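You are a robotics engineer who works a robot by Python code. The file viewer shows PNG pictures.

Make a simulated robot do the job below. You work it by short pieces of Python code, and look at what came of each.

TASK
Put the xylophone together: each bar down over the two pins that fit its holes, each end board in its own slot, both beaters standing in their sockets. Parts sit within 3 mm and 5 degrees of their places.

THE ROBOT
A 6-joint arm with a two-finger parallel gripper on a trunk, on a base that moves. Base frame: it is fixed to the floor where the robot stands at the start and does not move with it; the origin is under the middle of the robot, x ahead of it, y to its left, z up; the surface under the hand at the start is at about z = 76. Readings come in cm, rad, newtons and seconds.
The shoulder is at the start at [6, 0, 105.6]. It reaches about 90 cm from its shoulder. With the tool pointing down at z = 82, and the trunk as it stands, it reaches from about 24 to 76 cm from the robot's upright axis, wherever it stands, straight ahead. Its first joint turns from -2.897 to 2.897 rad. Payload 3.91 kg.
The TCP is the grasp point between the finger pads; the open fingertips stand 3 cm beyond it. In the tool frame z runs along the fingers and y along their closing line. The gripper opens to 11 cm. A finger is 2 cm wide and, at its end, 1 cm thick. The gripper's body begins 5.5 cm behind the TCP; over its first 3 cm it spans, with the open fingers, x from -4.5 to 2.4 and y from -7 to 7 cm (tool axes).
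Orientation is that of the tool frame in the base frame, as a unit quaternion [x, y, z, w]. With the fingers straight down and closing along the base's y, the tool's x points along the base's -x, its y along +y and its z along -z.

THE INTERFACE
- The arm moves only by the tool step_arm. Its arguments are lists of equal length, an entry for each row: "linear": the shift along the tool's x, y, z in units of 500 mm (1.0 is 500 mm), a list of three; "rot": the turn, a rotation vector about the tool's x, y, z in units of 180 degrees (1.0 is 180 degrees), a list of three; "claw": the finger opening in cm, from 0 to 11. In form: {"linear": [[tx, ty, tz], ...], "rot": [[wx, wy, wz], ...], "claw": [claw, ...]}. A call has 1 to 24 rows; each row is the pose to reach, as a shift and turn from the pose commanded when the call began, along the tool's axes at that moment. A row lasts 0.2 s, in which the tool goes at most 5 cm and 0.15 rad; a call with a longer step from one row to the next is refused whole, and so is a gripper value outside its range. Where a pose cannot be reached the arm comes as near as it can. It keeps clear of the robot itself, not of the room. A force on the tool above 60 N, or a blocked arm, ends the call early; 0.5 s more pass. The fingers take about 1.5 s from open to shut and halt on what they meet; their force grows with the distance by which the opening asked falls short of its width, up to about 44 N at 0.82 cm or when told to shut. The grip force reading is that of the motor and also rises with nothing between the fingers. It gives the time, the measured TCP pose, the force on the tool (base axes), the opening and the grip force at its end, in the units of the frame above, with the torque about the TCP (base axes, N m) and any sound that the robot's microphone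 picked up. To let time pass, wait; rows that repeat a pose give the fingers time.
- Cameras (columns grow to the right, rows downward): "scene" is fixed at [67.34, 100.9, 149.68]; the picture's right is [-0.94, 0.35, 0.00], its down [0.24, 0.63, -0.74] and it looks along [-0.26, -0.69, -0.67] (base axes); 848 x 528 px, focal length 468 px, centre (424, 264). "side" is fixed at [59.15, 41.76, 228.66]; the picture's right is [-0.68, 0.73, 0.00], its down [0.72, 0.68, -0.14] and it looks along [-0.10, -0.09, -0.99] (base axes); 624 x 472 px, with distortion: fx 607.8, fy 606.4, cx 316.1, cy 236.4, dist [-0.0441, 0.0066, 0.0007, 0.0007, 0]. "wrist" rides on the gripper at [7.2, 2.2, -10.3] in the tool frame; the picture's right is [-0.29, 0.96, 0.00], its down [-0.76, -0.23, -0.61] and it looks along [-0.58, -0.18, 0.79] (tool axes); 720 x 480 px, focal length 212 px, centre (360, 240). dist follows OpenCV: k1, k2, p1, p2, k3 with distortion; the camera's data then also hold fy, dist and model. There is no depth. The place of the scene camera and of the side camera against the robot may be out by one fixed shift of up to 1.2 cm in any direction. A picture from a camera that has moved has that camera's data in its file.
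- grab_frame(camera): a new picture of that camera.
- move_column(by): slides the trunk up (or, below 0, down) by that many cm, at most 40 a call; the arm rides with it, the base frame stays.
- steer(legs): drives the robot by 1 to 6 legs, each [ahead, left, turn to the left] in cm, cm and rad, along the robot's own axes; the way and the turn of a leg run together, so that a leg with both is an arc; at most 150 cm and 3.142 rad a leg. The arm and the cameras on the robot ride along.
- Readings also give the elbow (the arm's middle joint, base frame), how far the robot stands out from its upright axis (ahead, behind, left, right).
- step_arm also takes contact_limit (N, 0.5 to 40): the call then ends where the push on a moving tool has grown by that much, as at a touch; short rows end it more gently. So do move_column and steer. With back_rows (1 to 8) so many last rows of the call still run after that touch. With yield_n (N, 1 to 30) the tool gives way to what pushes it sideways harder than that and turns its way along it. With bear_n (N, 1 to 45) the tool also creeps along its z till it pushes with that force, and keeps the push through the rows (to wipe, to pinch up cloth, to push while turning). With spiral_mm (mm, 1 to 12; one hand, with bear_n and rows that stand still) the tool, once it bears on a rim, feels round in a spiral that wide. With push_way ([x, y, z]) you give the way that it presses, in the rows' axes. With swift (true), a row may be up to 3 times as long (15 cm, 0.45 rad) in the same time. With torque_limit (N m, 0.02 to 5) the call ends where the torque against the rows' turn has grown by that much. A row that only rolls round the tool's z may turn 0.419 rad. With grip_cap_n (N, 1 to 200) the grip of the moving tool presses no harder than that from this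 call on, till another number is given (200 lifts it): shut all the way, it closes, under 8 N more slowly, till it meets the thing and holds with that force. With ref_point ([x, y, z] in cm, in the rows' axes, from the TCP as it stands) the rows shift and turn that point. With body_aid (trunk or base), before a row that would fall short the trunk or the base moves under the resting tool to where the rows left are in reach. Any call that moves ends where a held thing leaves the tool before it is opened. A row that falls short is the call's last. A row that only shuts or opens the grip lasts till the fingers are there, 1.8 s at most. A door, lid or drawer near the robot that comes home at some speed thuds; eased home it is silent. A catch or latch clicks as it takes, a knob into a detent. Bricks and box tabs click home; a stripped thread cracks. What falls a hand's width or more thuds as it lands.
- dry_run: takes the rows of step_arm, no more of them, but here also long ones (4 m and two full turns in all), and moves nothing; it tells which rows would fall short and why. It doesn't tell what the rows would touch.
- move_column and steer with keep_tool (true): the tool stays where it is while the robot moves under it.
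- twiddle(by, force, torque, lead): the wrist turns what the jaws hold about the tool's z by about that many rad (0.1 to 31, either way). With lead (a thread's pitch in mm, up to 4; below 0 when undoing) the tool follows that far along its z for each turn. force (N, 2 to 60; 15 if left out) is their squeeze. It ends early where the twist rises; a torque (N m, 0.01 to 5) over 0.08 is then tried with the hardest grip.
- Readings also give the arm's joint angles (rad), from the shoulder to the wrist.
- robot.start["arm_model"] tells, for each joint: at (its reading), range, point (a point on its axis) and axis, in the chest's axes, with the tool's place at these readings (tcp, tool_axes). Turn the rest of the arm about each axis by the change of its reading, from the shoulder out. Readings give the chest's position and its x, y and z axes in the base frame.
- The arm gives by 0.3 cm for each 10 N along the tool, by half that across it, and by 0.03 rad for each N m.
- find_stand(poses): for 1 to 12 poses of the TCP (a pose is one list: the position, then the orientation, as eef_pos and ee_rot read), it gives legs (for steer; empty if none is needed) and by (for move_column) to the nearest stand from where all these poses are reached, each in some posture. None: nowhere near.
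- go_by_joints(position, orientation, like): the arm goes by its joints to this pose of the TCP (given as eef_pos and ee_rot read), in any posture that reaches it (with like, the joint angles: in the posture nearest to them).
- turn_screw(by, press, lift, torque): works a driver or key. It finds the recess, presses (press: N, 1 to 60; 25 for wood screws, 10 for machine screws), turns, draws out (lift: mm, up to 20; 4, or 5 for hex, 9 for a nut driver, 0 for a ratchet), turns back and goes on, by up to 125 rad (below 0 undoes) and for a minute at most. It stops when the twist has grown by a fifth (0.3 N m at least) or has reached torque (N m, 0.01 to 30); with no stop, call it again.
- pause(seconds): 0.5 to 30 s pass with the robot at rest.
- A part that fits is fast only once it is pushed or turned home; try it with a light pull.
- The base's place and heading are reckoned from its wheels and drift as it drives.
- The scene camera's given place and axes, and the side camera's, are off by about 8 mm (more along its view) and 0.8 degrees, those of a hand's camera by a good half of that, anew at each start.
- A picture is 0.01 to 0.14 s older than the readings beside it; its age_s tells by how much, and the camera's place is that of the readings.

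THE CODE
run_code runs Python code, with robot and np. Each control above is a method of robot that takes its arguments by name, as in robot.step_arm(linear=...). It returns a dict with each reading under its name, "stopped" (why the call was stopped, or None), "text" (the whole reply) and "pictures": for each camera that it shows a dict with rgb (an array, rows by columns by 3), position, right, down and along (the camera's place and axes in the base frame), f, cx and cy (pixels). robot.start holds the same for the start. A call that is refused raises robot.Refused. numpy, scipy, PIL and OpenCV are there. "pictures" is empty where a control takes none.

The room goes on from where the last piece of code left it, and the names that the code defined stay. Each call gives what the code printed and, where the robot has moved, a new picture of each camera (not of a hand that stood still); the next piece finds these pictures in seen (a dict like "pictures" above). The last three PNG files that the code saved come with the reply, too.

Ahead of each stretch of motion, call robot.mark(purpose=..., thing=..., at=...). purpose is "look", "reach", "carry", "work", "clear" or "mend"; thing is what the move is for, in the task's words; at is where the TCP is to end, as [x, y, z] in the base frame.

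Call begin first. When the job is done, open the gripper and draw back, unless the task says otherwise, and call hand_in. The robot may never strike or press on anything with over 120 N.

Request:
begin()

```text
The code runs in /workdir/runs/start0.
time: 0.0
eef_pos: [45.5, -10.0, 106.01]
ee_rot: [0.0, 1.0, 0.0, 0.0]
ft_force: [0.4, -0.4, 0.8]
moment: [-0.02, 0.01, -0.02]
grip_width: 10.98
gripper_force: 0.0
joint angles: [0.251, 0.361, 0.0, 1.557, 0.0, 1.223, -0.251]
elbow: [15.81, -2.63, 140.59]
trunk travel left (down, up): [-49.6, 9.4]
robot x, y, heading: [-0.29, 0.11, -0.005]
stands out: [50.1, 29.6, 29.6, 29.6]
chest position: [0.12, 0.08, 105.6]
chest axes: [[1.0, 0.0, -0.0005], [0.0, 1.0, -0.0002], [0.0005, 0.0002, 1.0]]
at 0 s; pictures: scene, wrist, side
```

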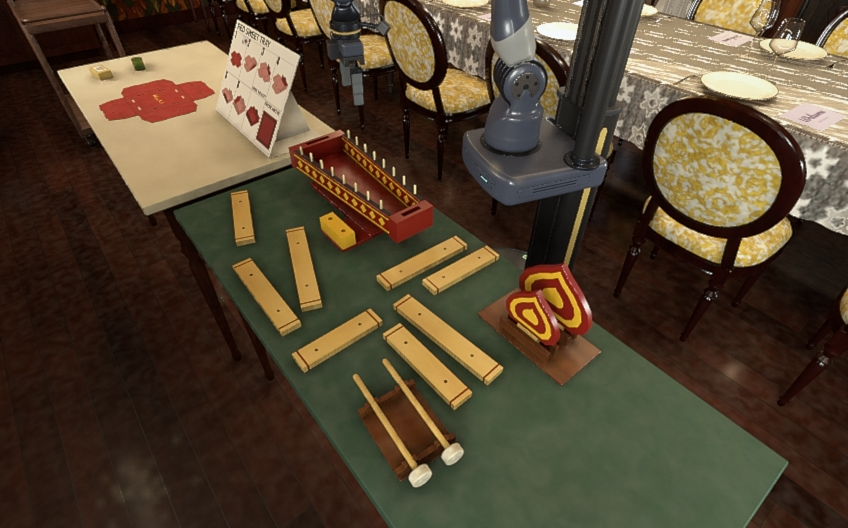

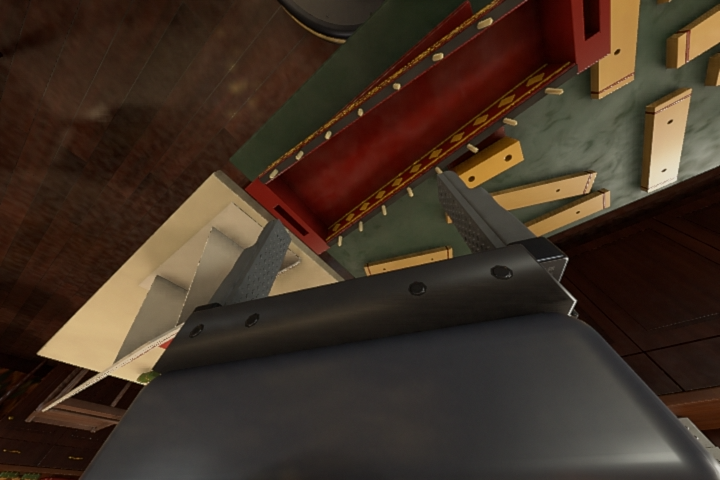

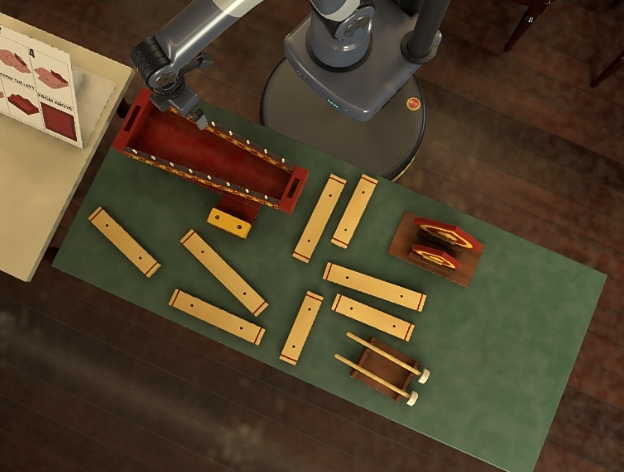

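```python
import cv2, json
from PIL import Image
S=robot.start
print(S.keys())
for k,v in S['pictures'].items():
    print(k,{a:(b if a!='rgb' else b.shape) for a,b in v.items()})
print(S['arm_model'])
P0=S['pictures']
def crop(img,x0,y0,x1,y1,s,name):
    c=img[y0:y1,x0:x1]
    c=cv2.resize(c,None,fx=s,fy=s,interpolation=cv2.INTER_CUBIC)
    Image.fromarray(c).save(name)
crop(P0['side']['rgb'],70,70,350,380,4,'a.png')
crop(P0['side']['rgb'],270,160,510,420,4,'b.png')
crop(P0['scene']['rgb'],210,110,620,500,3,'c.png')
```

```text
dict_keys(['stopped', 'text', 'time', 'eef_pos', 'ee_rot', 'ft_force', 'moment', 'grip_width', 'gripper_force', 'joint angles', 'elbow', 'trunk travel left (down, up)', 'robot x, y, heading', 'stands out', 'chest position', 'chest axes', 'pictures', 'arm_model'])
scene {'position': array([ 67.34, 100.9 , 149.68]), 'right': array([-0.935 ,  0.3547,  0.    ]), 'down': array([ 0.2389,  0.6298, -0.7391]), 'along': array([-0.2622, -0.691 , -0.6736]), 'f': 468.4, 'cx': 424.0, 'cy': 264.0, 'age_s': 0.107, 'rgb': (528, 848, 3)}
wrist {'position': array([ 38.29,  -7.88, 116.3 ]), 'right': array([ 2.898e-01,  9.571e-01, -3.000e-04]), 'down': array([ 0.7602, -0.2299,  0.6078]), 'along': array([ 0.5815, -0.1765, -0.7942]), 'f': 211.9, 'cx': 360.0, 'cy': 240.0, 'age_s': 0.023, 'rgb': (480, 720, 3)}
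side {'position': array([ 59.15,  41.76, 228.66]), 'right': array([-0.6818,  0.7315,  0.    ]), 'down': array([ 0.7245,  0.6753, -0.1381]), 'along': array([-0.101 , -0.0941, -0.9904]), 'f': 607.8, 'cx': 316.1, 'cy': 236.4, 'fy': 606.4, 'dist': array([-0.0441,  0.0066,  0.0007,  0.0007,  0.    ]), 'model': 'radial', 'age_s': 0.111, 'rgb': (472, 624, 3)}
{'at': [0.2508, 0.36198, 0.0, 1.55614, 0.0, 1.2233, -0.2508], 'range': [[-2.86234, 2.86234], [-1.46608, 2.05949], [0.0, 0.0], [0.03491, 2.6529], [-2.86234, 2.86234], [-2.00713, 2.00713], [-3.00197, 3.00197]], 'point': [[5.95, -0.02, -16.54], [5.94, -0.03, 0.02], [9.69, -0.99, 10.23], [15.7, -2.54, 35.13], [24.5, -4.79, 28.65], [45.32, -10.13, 20.88], [45.32, -10.12, 13.88]], 'axis': [[0.0005, 0.0002, -1.0], [0.2483, 0.9687, 0.0004], [0.0, 0.0, 0.0], [0.2483, 0.9687, 0.0004], [0.911, -0.2333, -0.34], [0.2482, 0.9687, 0.0003], [0.0006, 0.0002, -1.0]], 'slides': [False, False, False, False, False, False, False], 'tcp': [45.33, -10.12, 0.38], 'tool_axes': [[-1.0, 0.0, -0.0006], [0.0, 1.0, 0.0002], [0.0006, 0.0002, -1.0]]}
at 0 s; pictures: a.png, b.png, c.png
```

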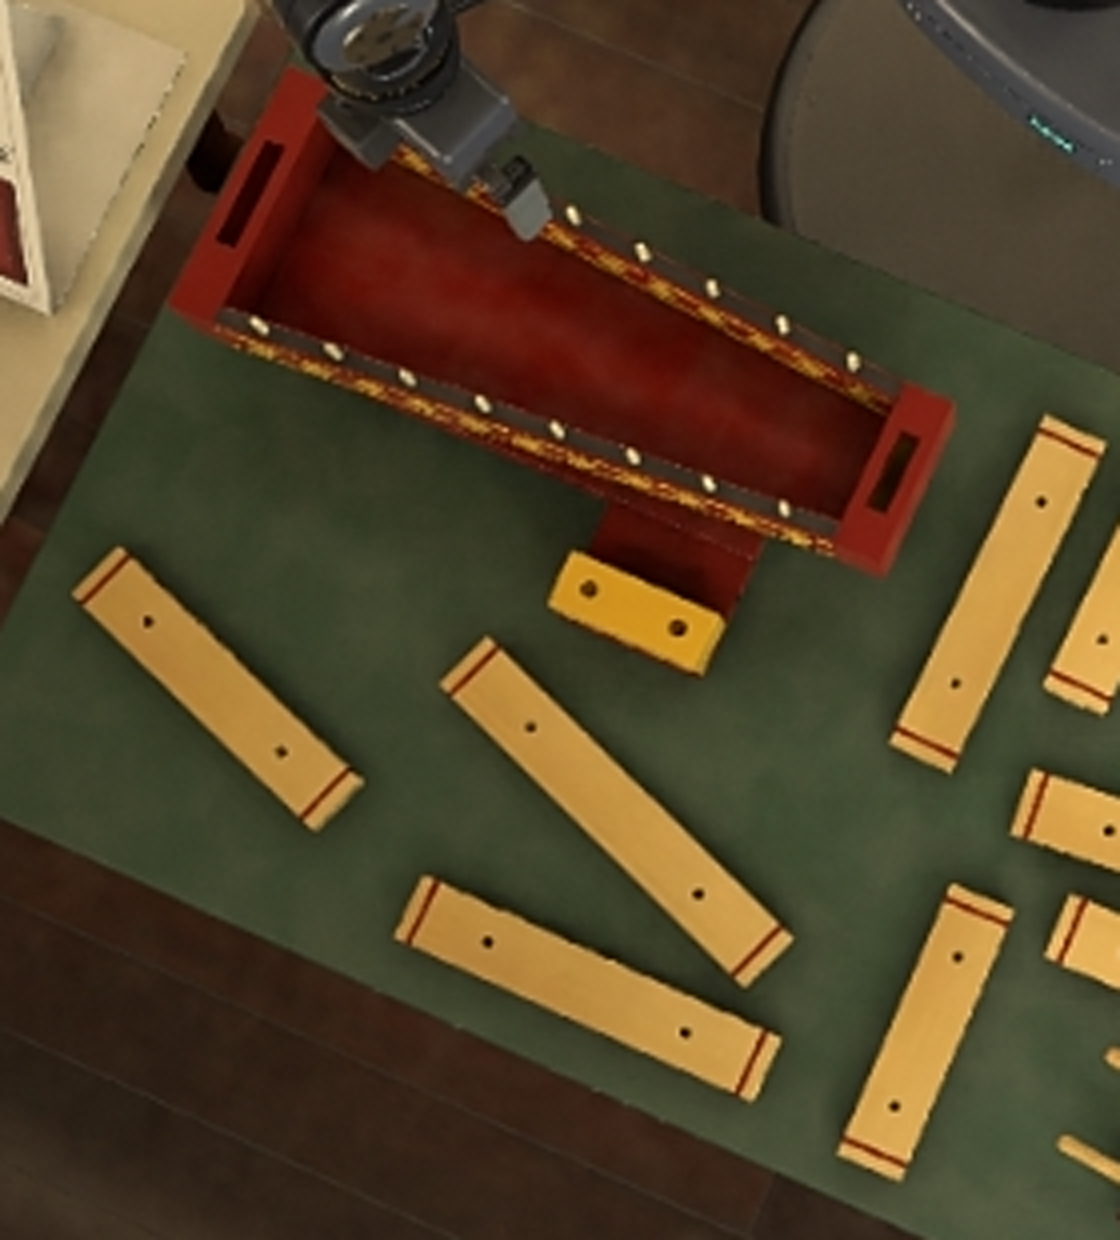

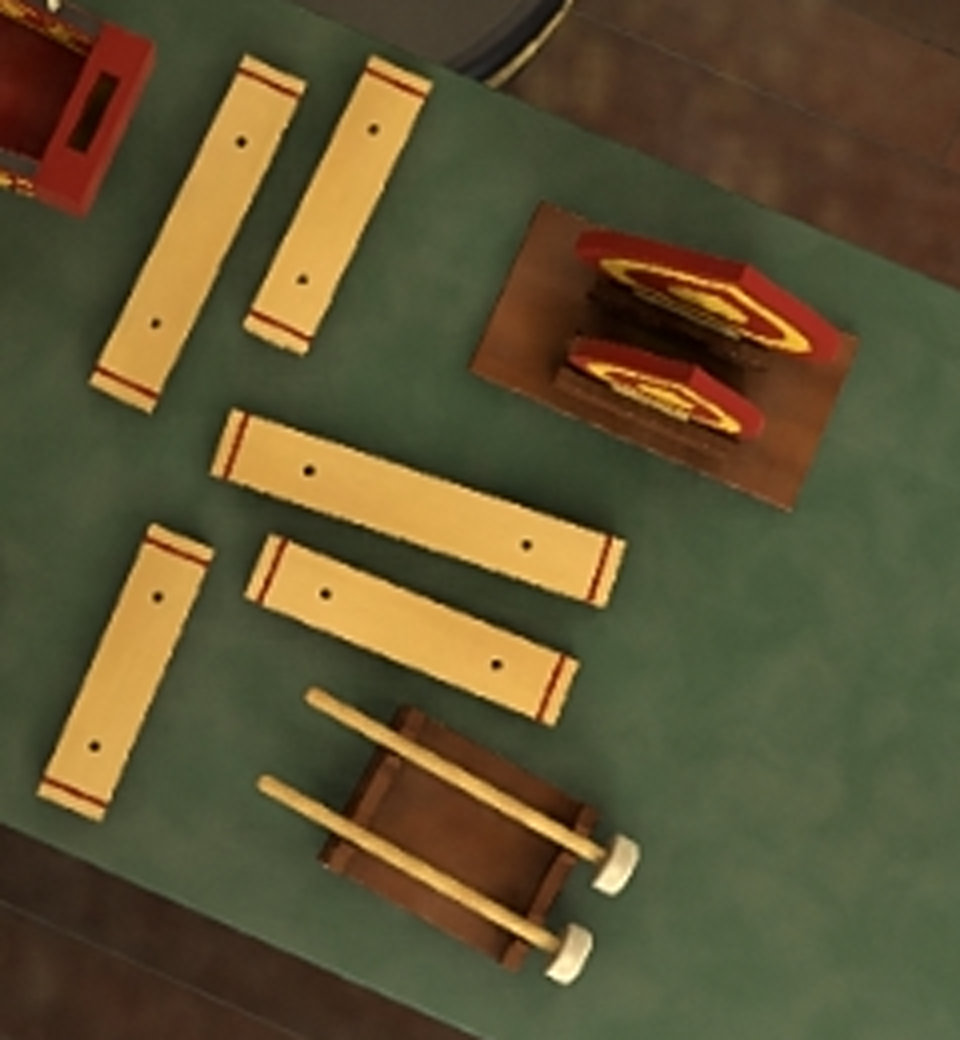

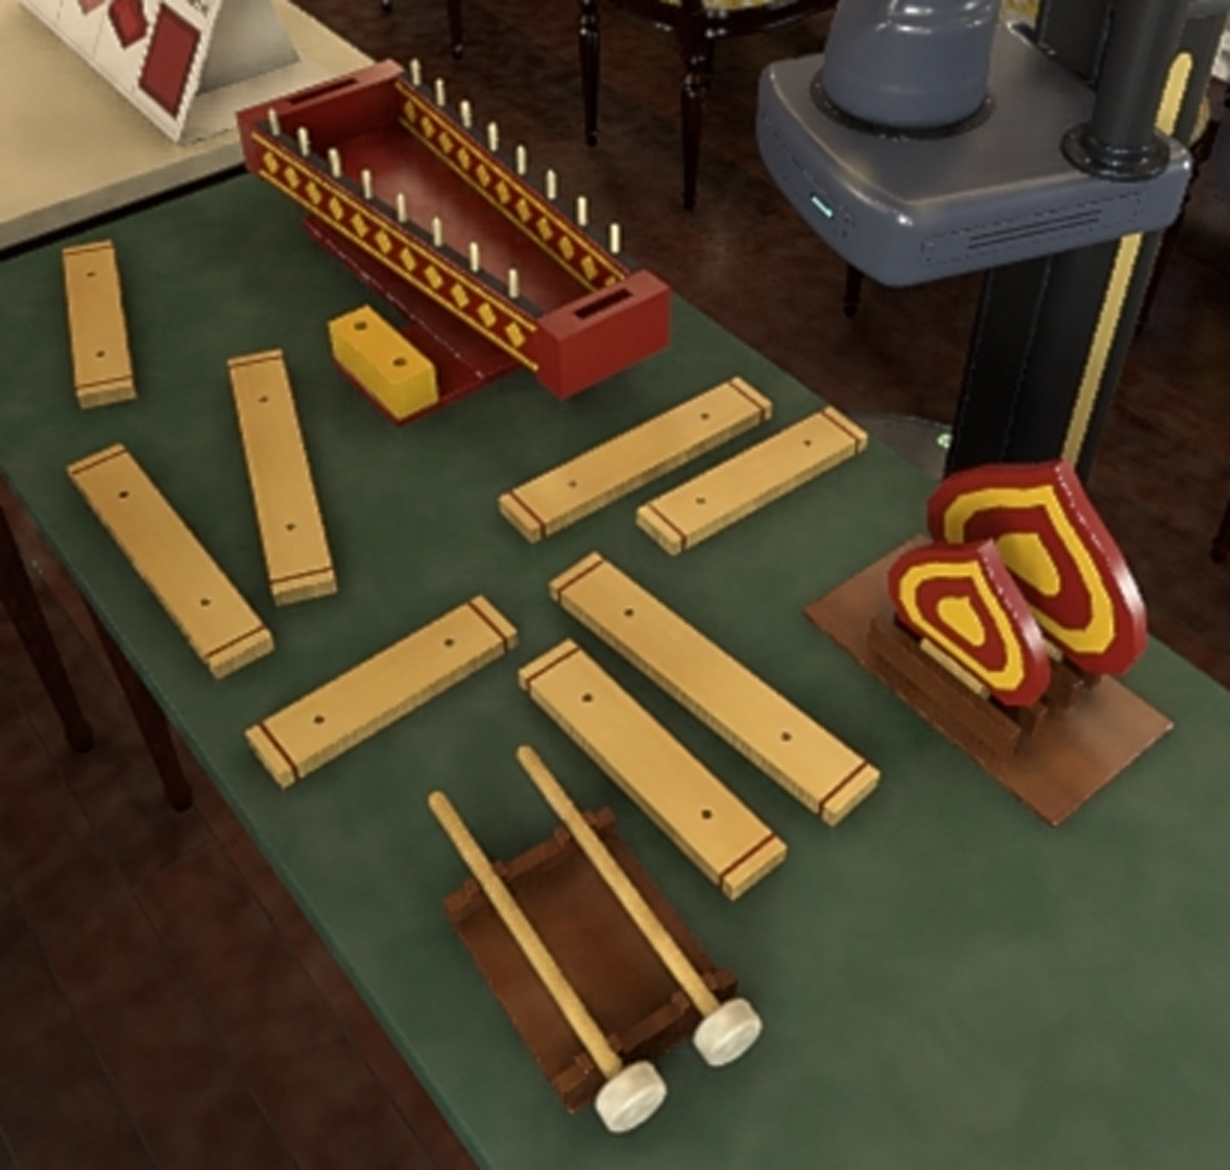

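```python
crop(P0['wrist']['rgb'],220,0,720,290,3,'a.png')
crop(P0['scene']['rgb'],275,115,445,260,8,'b.png')
crop(P0['scene']['rgb'],470,250,610,390,8,'c.png')
```

```text
at 0 s; pictures: a.png, b.png, c.png
```

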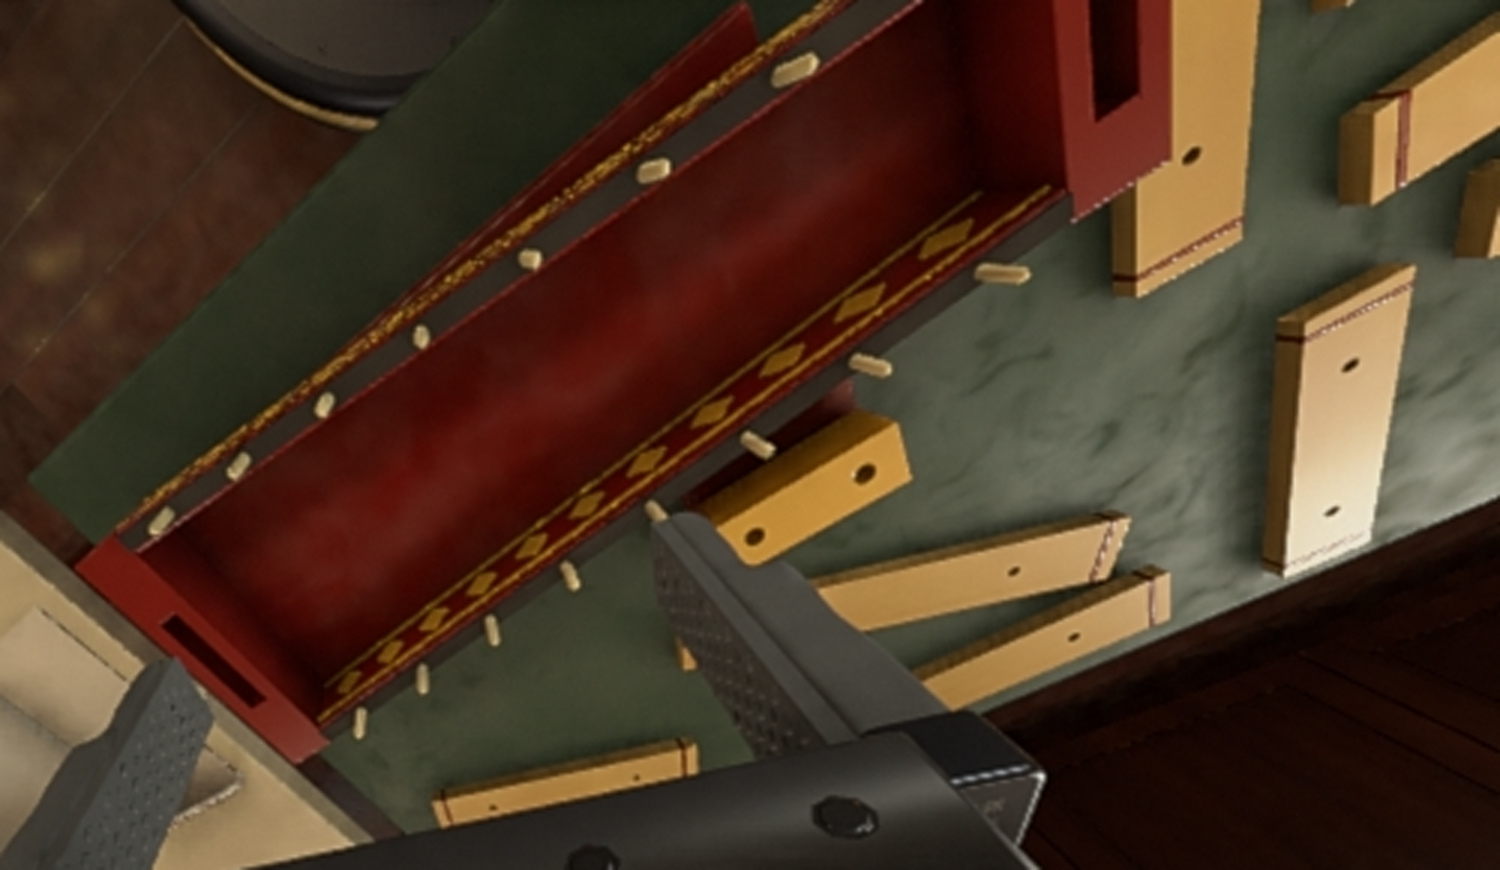

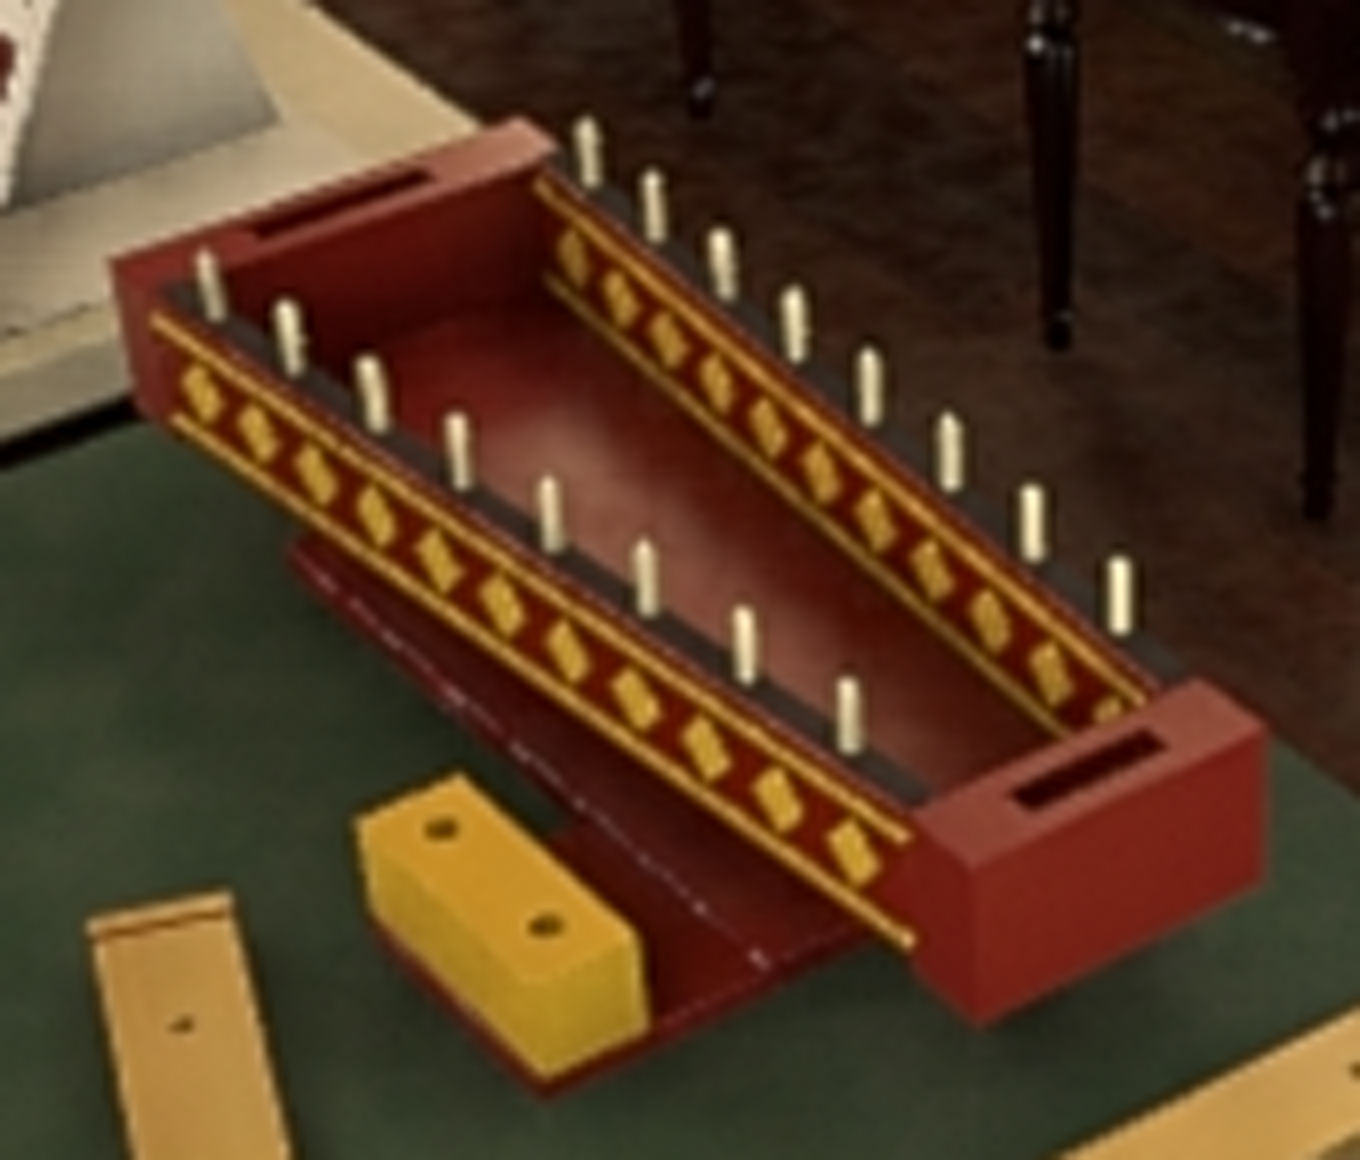

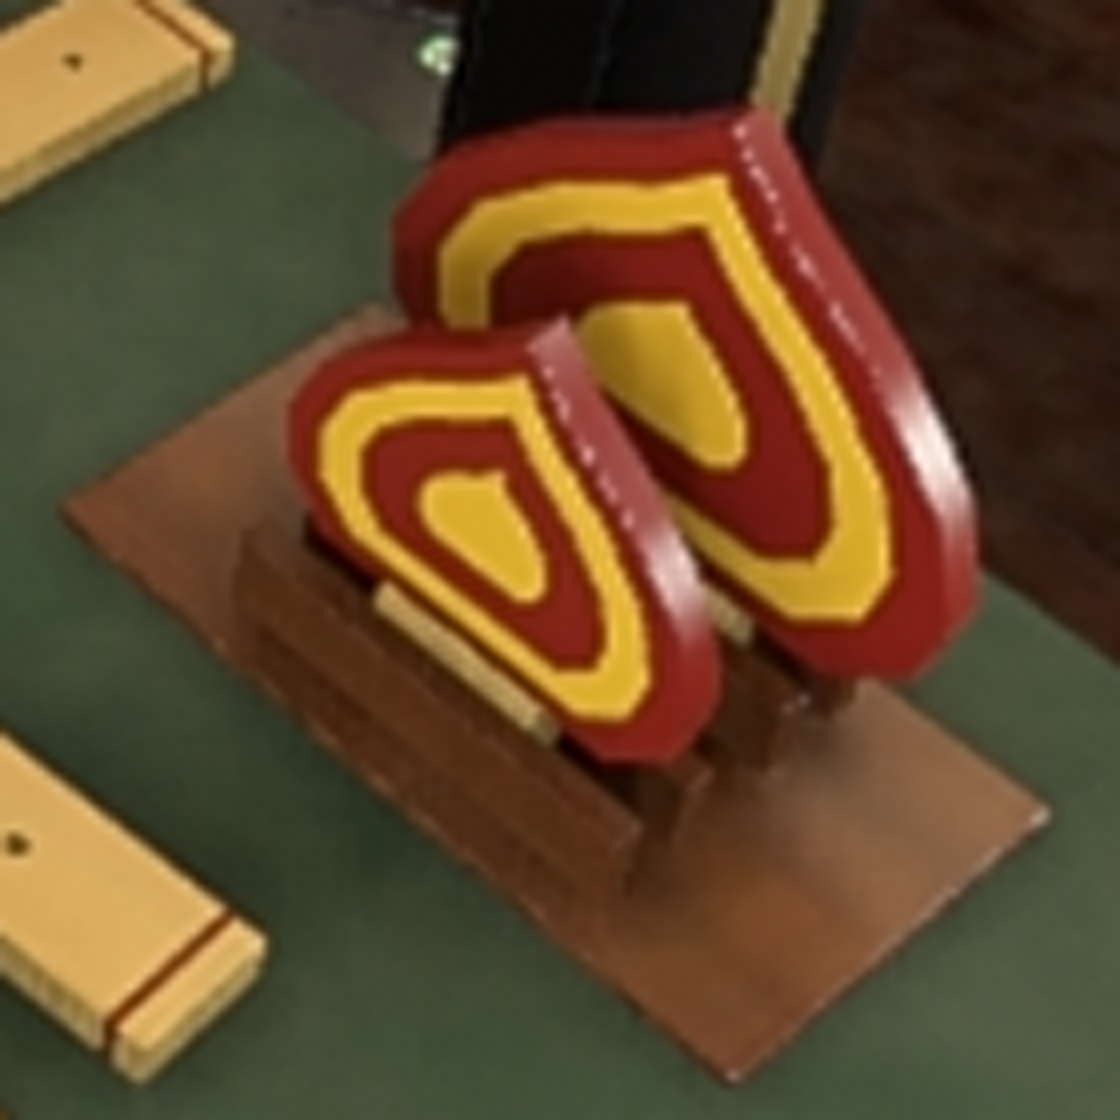

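```python
from scipy.spatial.transform import Rotation as Rot
from scipy.optimize import least_squares
def grab(cam,n=1):
    acc=None
    for i in range(n):
        r=robot.grab_frame(camera=cam)
        p=r['pictures'][cam]
        acc=p['rgb'].astype(float) if acc is None else acc+p['rgb']
    p=dict(p); p['rgb']=np.clip(acc/n+0.5,0,255).astype(np.uint8); p['f32']=acc/n
    return p,r
A0={}
for c in ['side','scene','wrist']:
    A0[c],r=grab(c,6)
    print(c,np.abs(A0[c]['f32']-P0[c]['rgb']).mean(),r.get('time'))
print(r['text'])
def blob(img,u,v,rad=3,dark=True):
    g=img.astype(float).mean(2) if img.ndim==3 else img
    for it in range(3):
        ui,vi=int(round(u)),int(round(v))
        w=g[vi-rad:vi+rad+1,ui-rad:ui+rad+1]
        ring=np.concatenate([w[0],w[-1],w[:,0],w[:,-1]])
        bg=np.median(ring)
        d=(bg-w) if dark else (w-bg)
        d=np.clip(d-0.2*d.max(),0,None)
        yy,xx=np.mgrid[-rad:rad+1,-rad:rad+1]
        u=ui+(d*xx).sum()/d.sum(); v=vi+(d*yy).sum()/d.sum()
    return u,v
sa=lambda x,y:((x+.5)/4-.5+70,(y+.5)/4-.5+70)
sb=lambda x,y:((x+.5)/4-.5+270,(y+.5)/4-.5+160)
sc=lambda x,y:((x+.5)/3-.5+210,(y+.5)/3-.5+110)
wa=lambda x,y:((x+.5)/3-.5+220,(y+.5)/3-.5)
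H={'A0':(sa(148,621),sc(91,274),wa(493,807)),'A1':(sa(281,751),sc(100,353),wa(637,777)),
'B0':(sa(530,727),sc(264,399),None),'B1':(sa(698,894),sc(290,526),wa(1014,571)),
'C0':(sa(488,941),sc(124,494),None),'C1':(sa(685,1032),sc(205,602),wa(1074,636)),
'D0':(sa(958,957),sc(449,642),wa(1350,365)),'D1':(sa(894,1106),sc(319,719),wa(1331,511)),
'E0':(sa(1041,501),sc(705,416),None),'E1':(sa(955,683),sc(573,484),wa(1191,155)),
'F0':(sb(373,129),sc(808,442),None),'F1':(sb(302,280),sc(700,500),None),
'G0':(sb(309,470),sc(629,612),None),'G1':(sb(526,545),sc(786,737),None),
'H0':(sb(325,594),sc(587,697),None),'H1':(sb(496,664),sc(706,814),None),
'S0':(sa(588,588),sc(361,326),wa(755,537)),'S1':(sa(678,628),sc(399,362),wa(864,473))}
OBS0={}
for k,t in H.items():
    OBS0[k]={}
    for c,p in zip(['side','scene','wrist'],t):
        if p is None: continue
        OBS0[k][c]=blob(A0[c]['f32'],*p,rad=5 if (c=='wrist' and k[0] in 'SED') else 3)
    print(k,{c:np.round(v,2) for c,v in OBS0[k].items()})
```

```text
side 0.6647724872036314 None
scene 0.6550276993599516 None
wrist 0.7170082626028808 None
taken
A0 {'side': array([106.52, 224.96]), 'scene': array([239.81, 201.01]), 'wrist': array([385.06, 272.85])}
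A1 {'side': array([139.95, 257.52]), 'scene': array([243.02, 227.6 ]), 'wrist': array([433.22, 262.67])}
B0 {'side': array([202.22, 251.41]), 'scene': array([297.34, 242.7 ])}
B1 {'side': array([244.14, 293.09]), 'scene': array([306.31, 285.25]), 'wrist': array([557.56, 190.04])}
C0 {'side': array([191.47, 305.04]), 'scene': array([250.73, 274.45])}
C1 {'side': array([240.81, 327.71]), 'scene': array([277.86, 310.39]), 'wrist': array([577.5 , 211.95])}
D0 {'side': array([308.97, 308.8 ]), 'scene': array([359.15, 323.68]), 'wrist': array([669.74, 121.34])}
D1 {'side': array([293.19, 346.14]), 'scene': array([315.88, 349.47]), 'wrist': array([663.62, 170.02])}
E0 {'side': array([329.84, 195.06]), 'scene': array([444.5 , 248.33])}
E1 {'side': array([308.44, 240.44]), 'scene': array([400.46, 270.88]), 'wrist': array([616.76,  51.48])}
F0 {'side': array([362.87, 191.88]), 'scene': array([478.71, 257.21])}
F1 {'side': array([345.16, 229.53]), 'scene': array([443.03, 276.49])}
G0 {'side': array([346.81, 277.28]), 'scene': array([419.18, 313.7 ])}
G1 {'side': array([401.19, 295.76]), 'scene': array([471.61, 355.13])}
H0 {'side': array([350.9 , 308.05]), 'scene': array([405.31, 342.21])}
H1 {'side': array([393.67, 325.66]), 'scene': array([445.06, 380.99])}
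S0 {'side': array([216.78, 216.87]), 'scene': array([329.77, 218.22]), 'wrist': array([471.15, 178.45])}
S1 {'side': array([239.04, 226.6 ]), 'scene': array([342.71, 230.29]), 'wrist': array([507.97, 157.47])}
at 0 s; pictures: none, as the robot has not moved
```

```python
def cropg(img,x0,y0,x1,y1,s,name,step=10,pts=None,gain=1.0):
    c=np.clip(img[y0:y1,x0:x1].astype(float)*gain,0,255).astype(np.uint8)
    c=cv2.resize(c,None,fx=s,fy=s,interpolation=cv2.INTER_CUBIC)
    c=np.ascontiguousarray(c)
    if step:
        for x in range((x0//step+1)*step,x1,step):
            X=int((x-x0+.5)*s); cv2.line(c,(X,0),(X,8),(0,255,255),1); cv2.putText(c,str(x),(X-12,20),0,0.38,(0,255,255),1)
        for y in range((y0//step+1)*step,y1,step):
            Y=int((y-y0+.5)*s); cv2.line(c,(0,Y),(8,Y),(0,255,255),1); cv2.putText(c,str(y),(10,Y+4),0,0.38,(0,255,255),1)
    if pts is not None:
        for p in pts:
            X=(p[0]-x0+.5)*s-.5; Y=(p[1]-y0+.5)*s-.5
            if np.isfinite(X) and abs(X)<1e4 and abs(Y)<1e4:
                cv2.circle(c,(int(round(X*16)),int(round(Y*16))),32,(0,255,255) if len(p)<3 else p[2],-1,cv2.LINE_AA,4)
    if name: Image.fromarray(c).save(name)
    return c
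cropg(A0['wrist']['rgb'],420,0,630,170,7,'a.png')
cropg(A0['wrist']['rgb'],235,70,450,285,6,'b.png')
cropg(A0['side']['rgb'],105,80,315,245,7,'c.png')
```

```text
at 0 s; pictures: a.png, b.png, c.png
```

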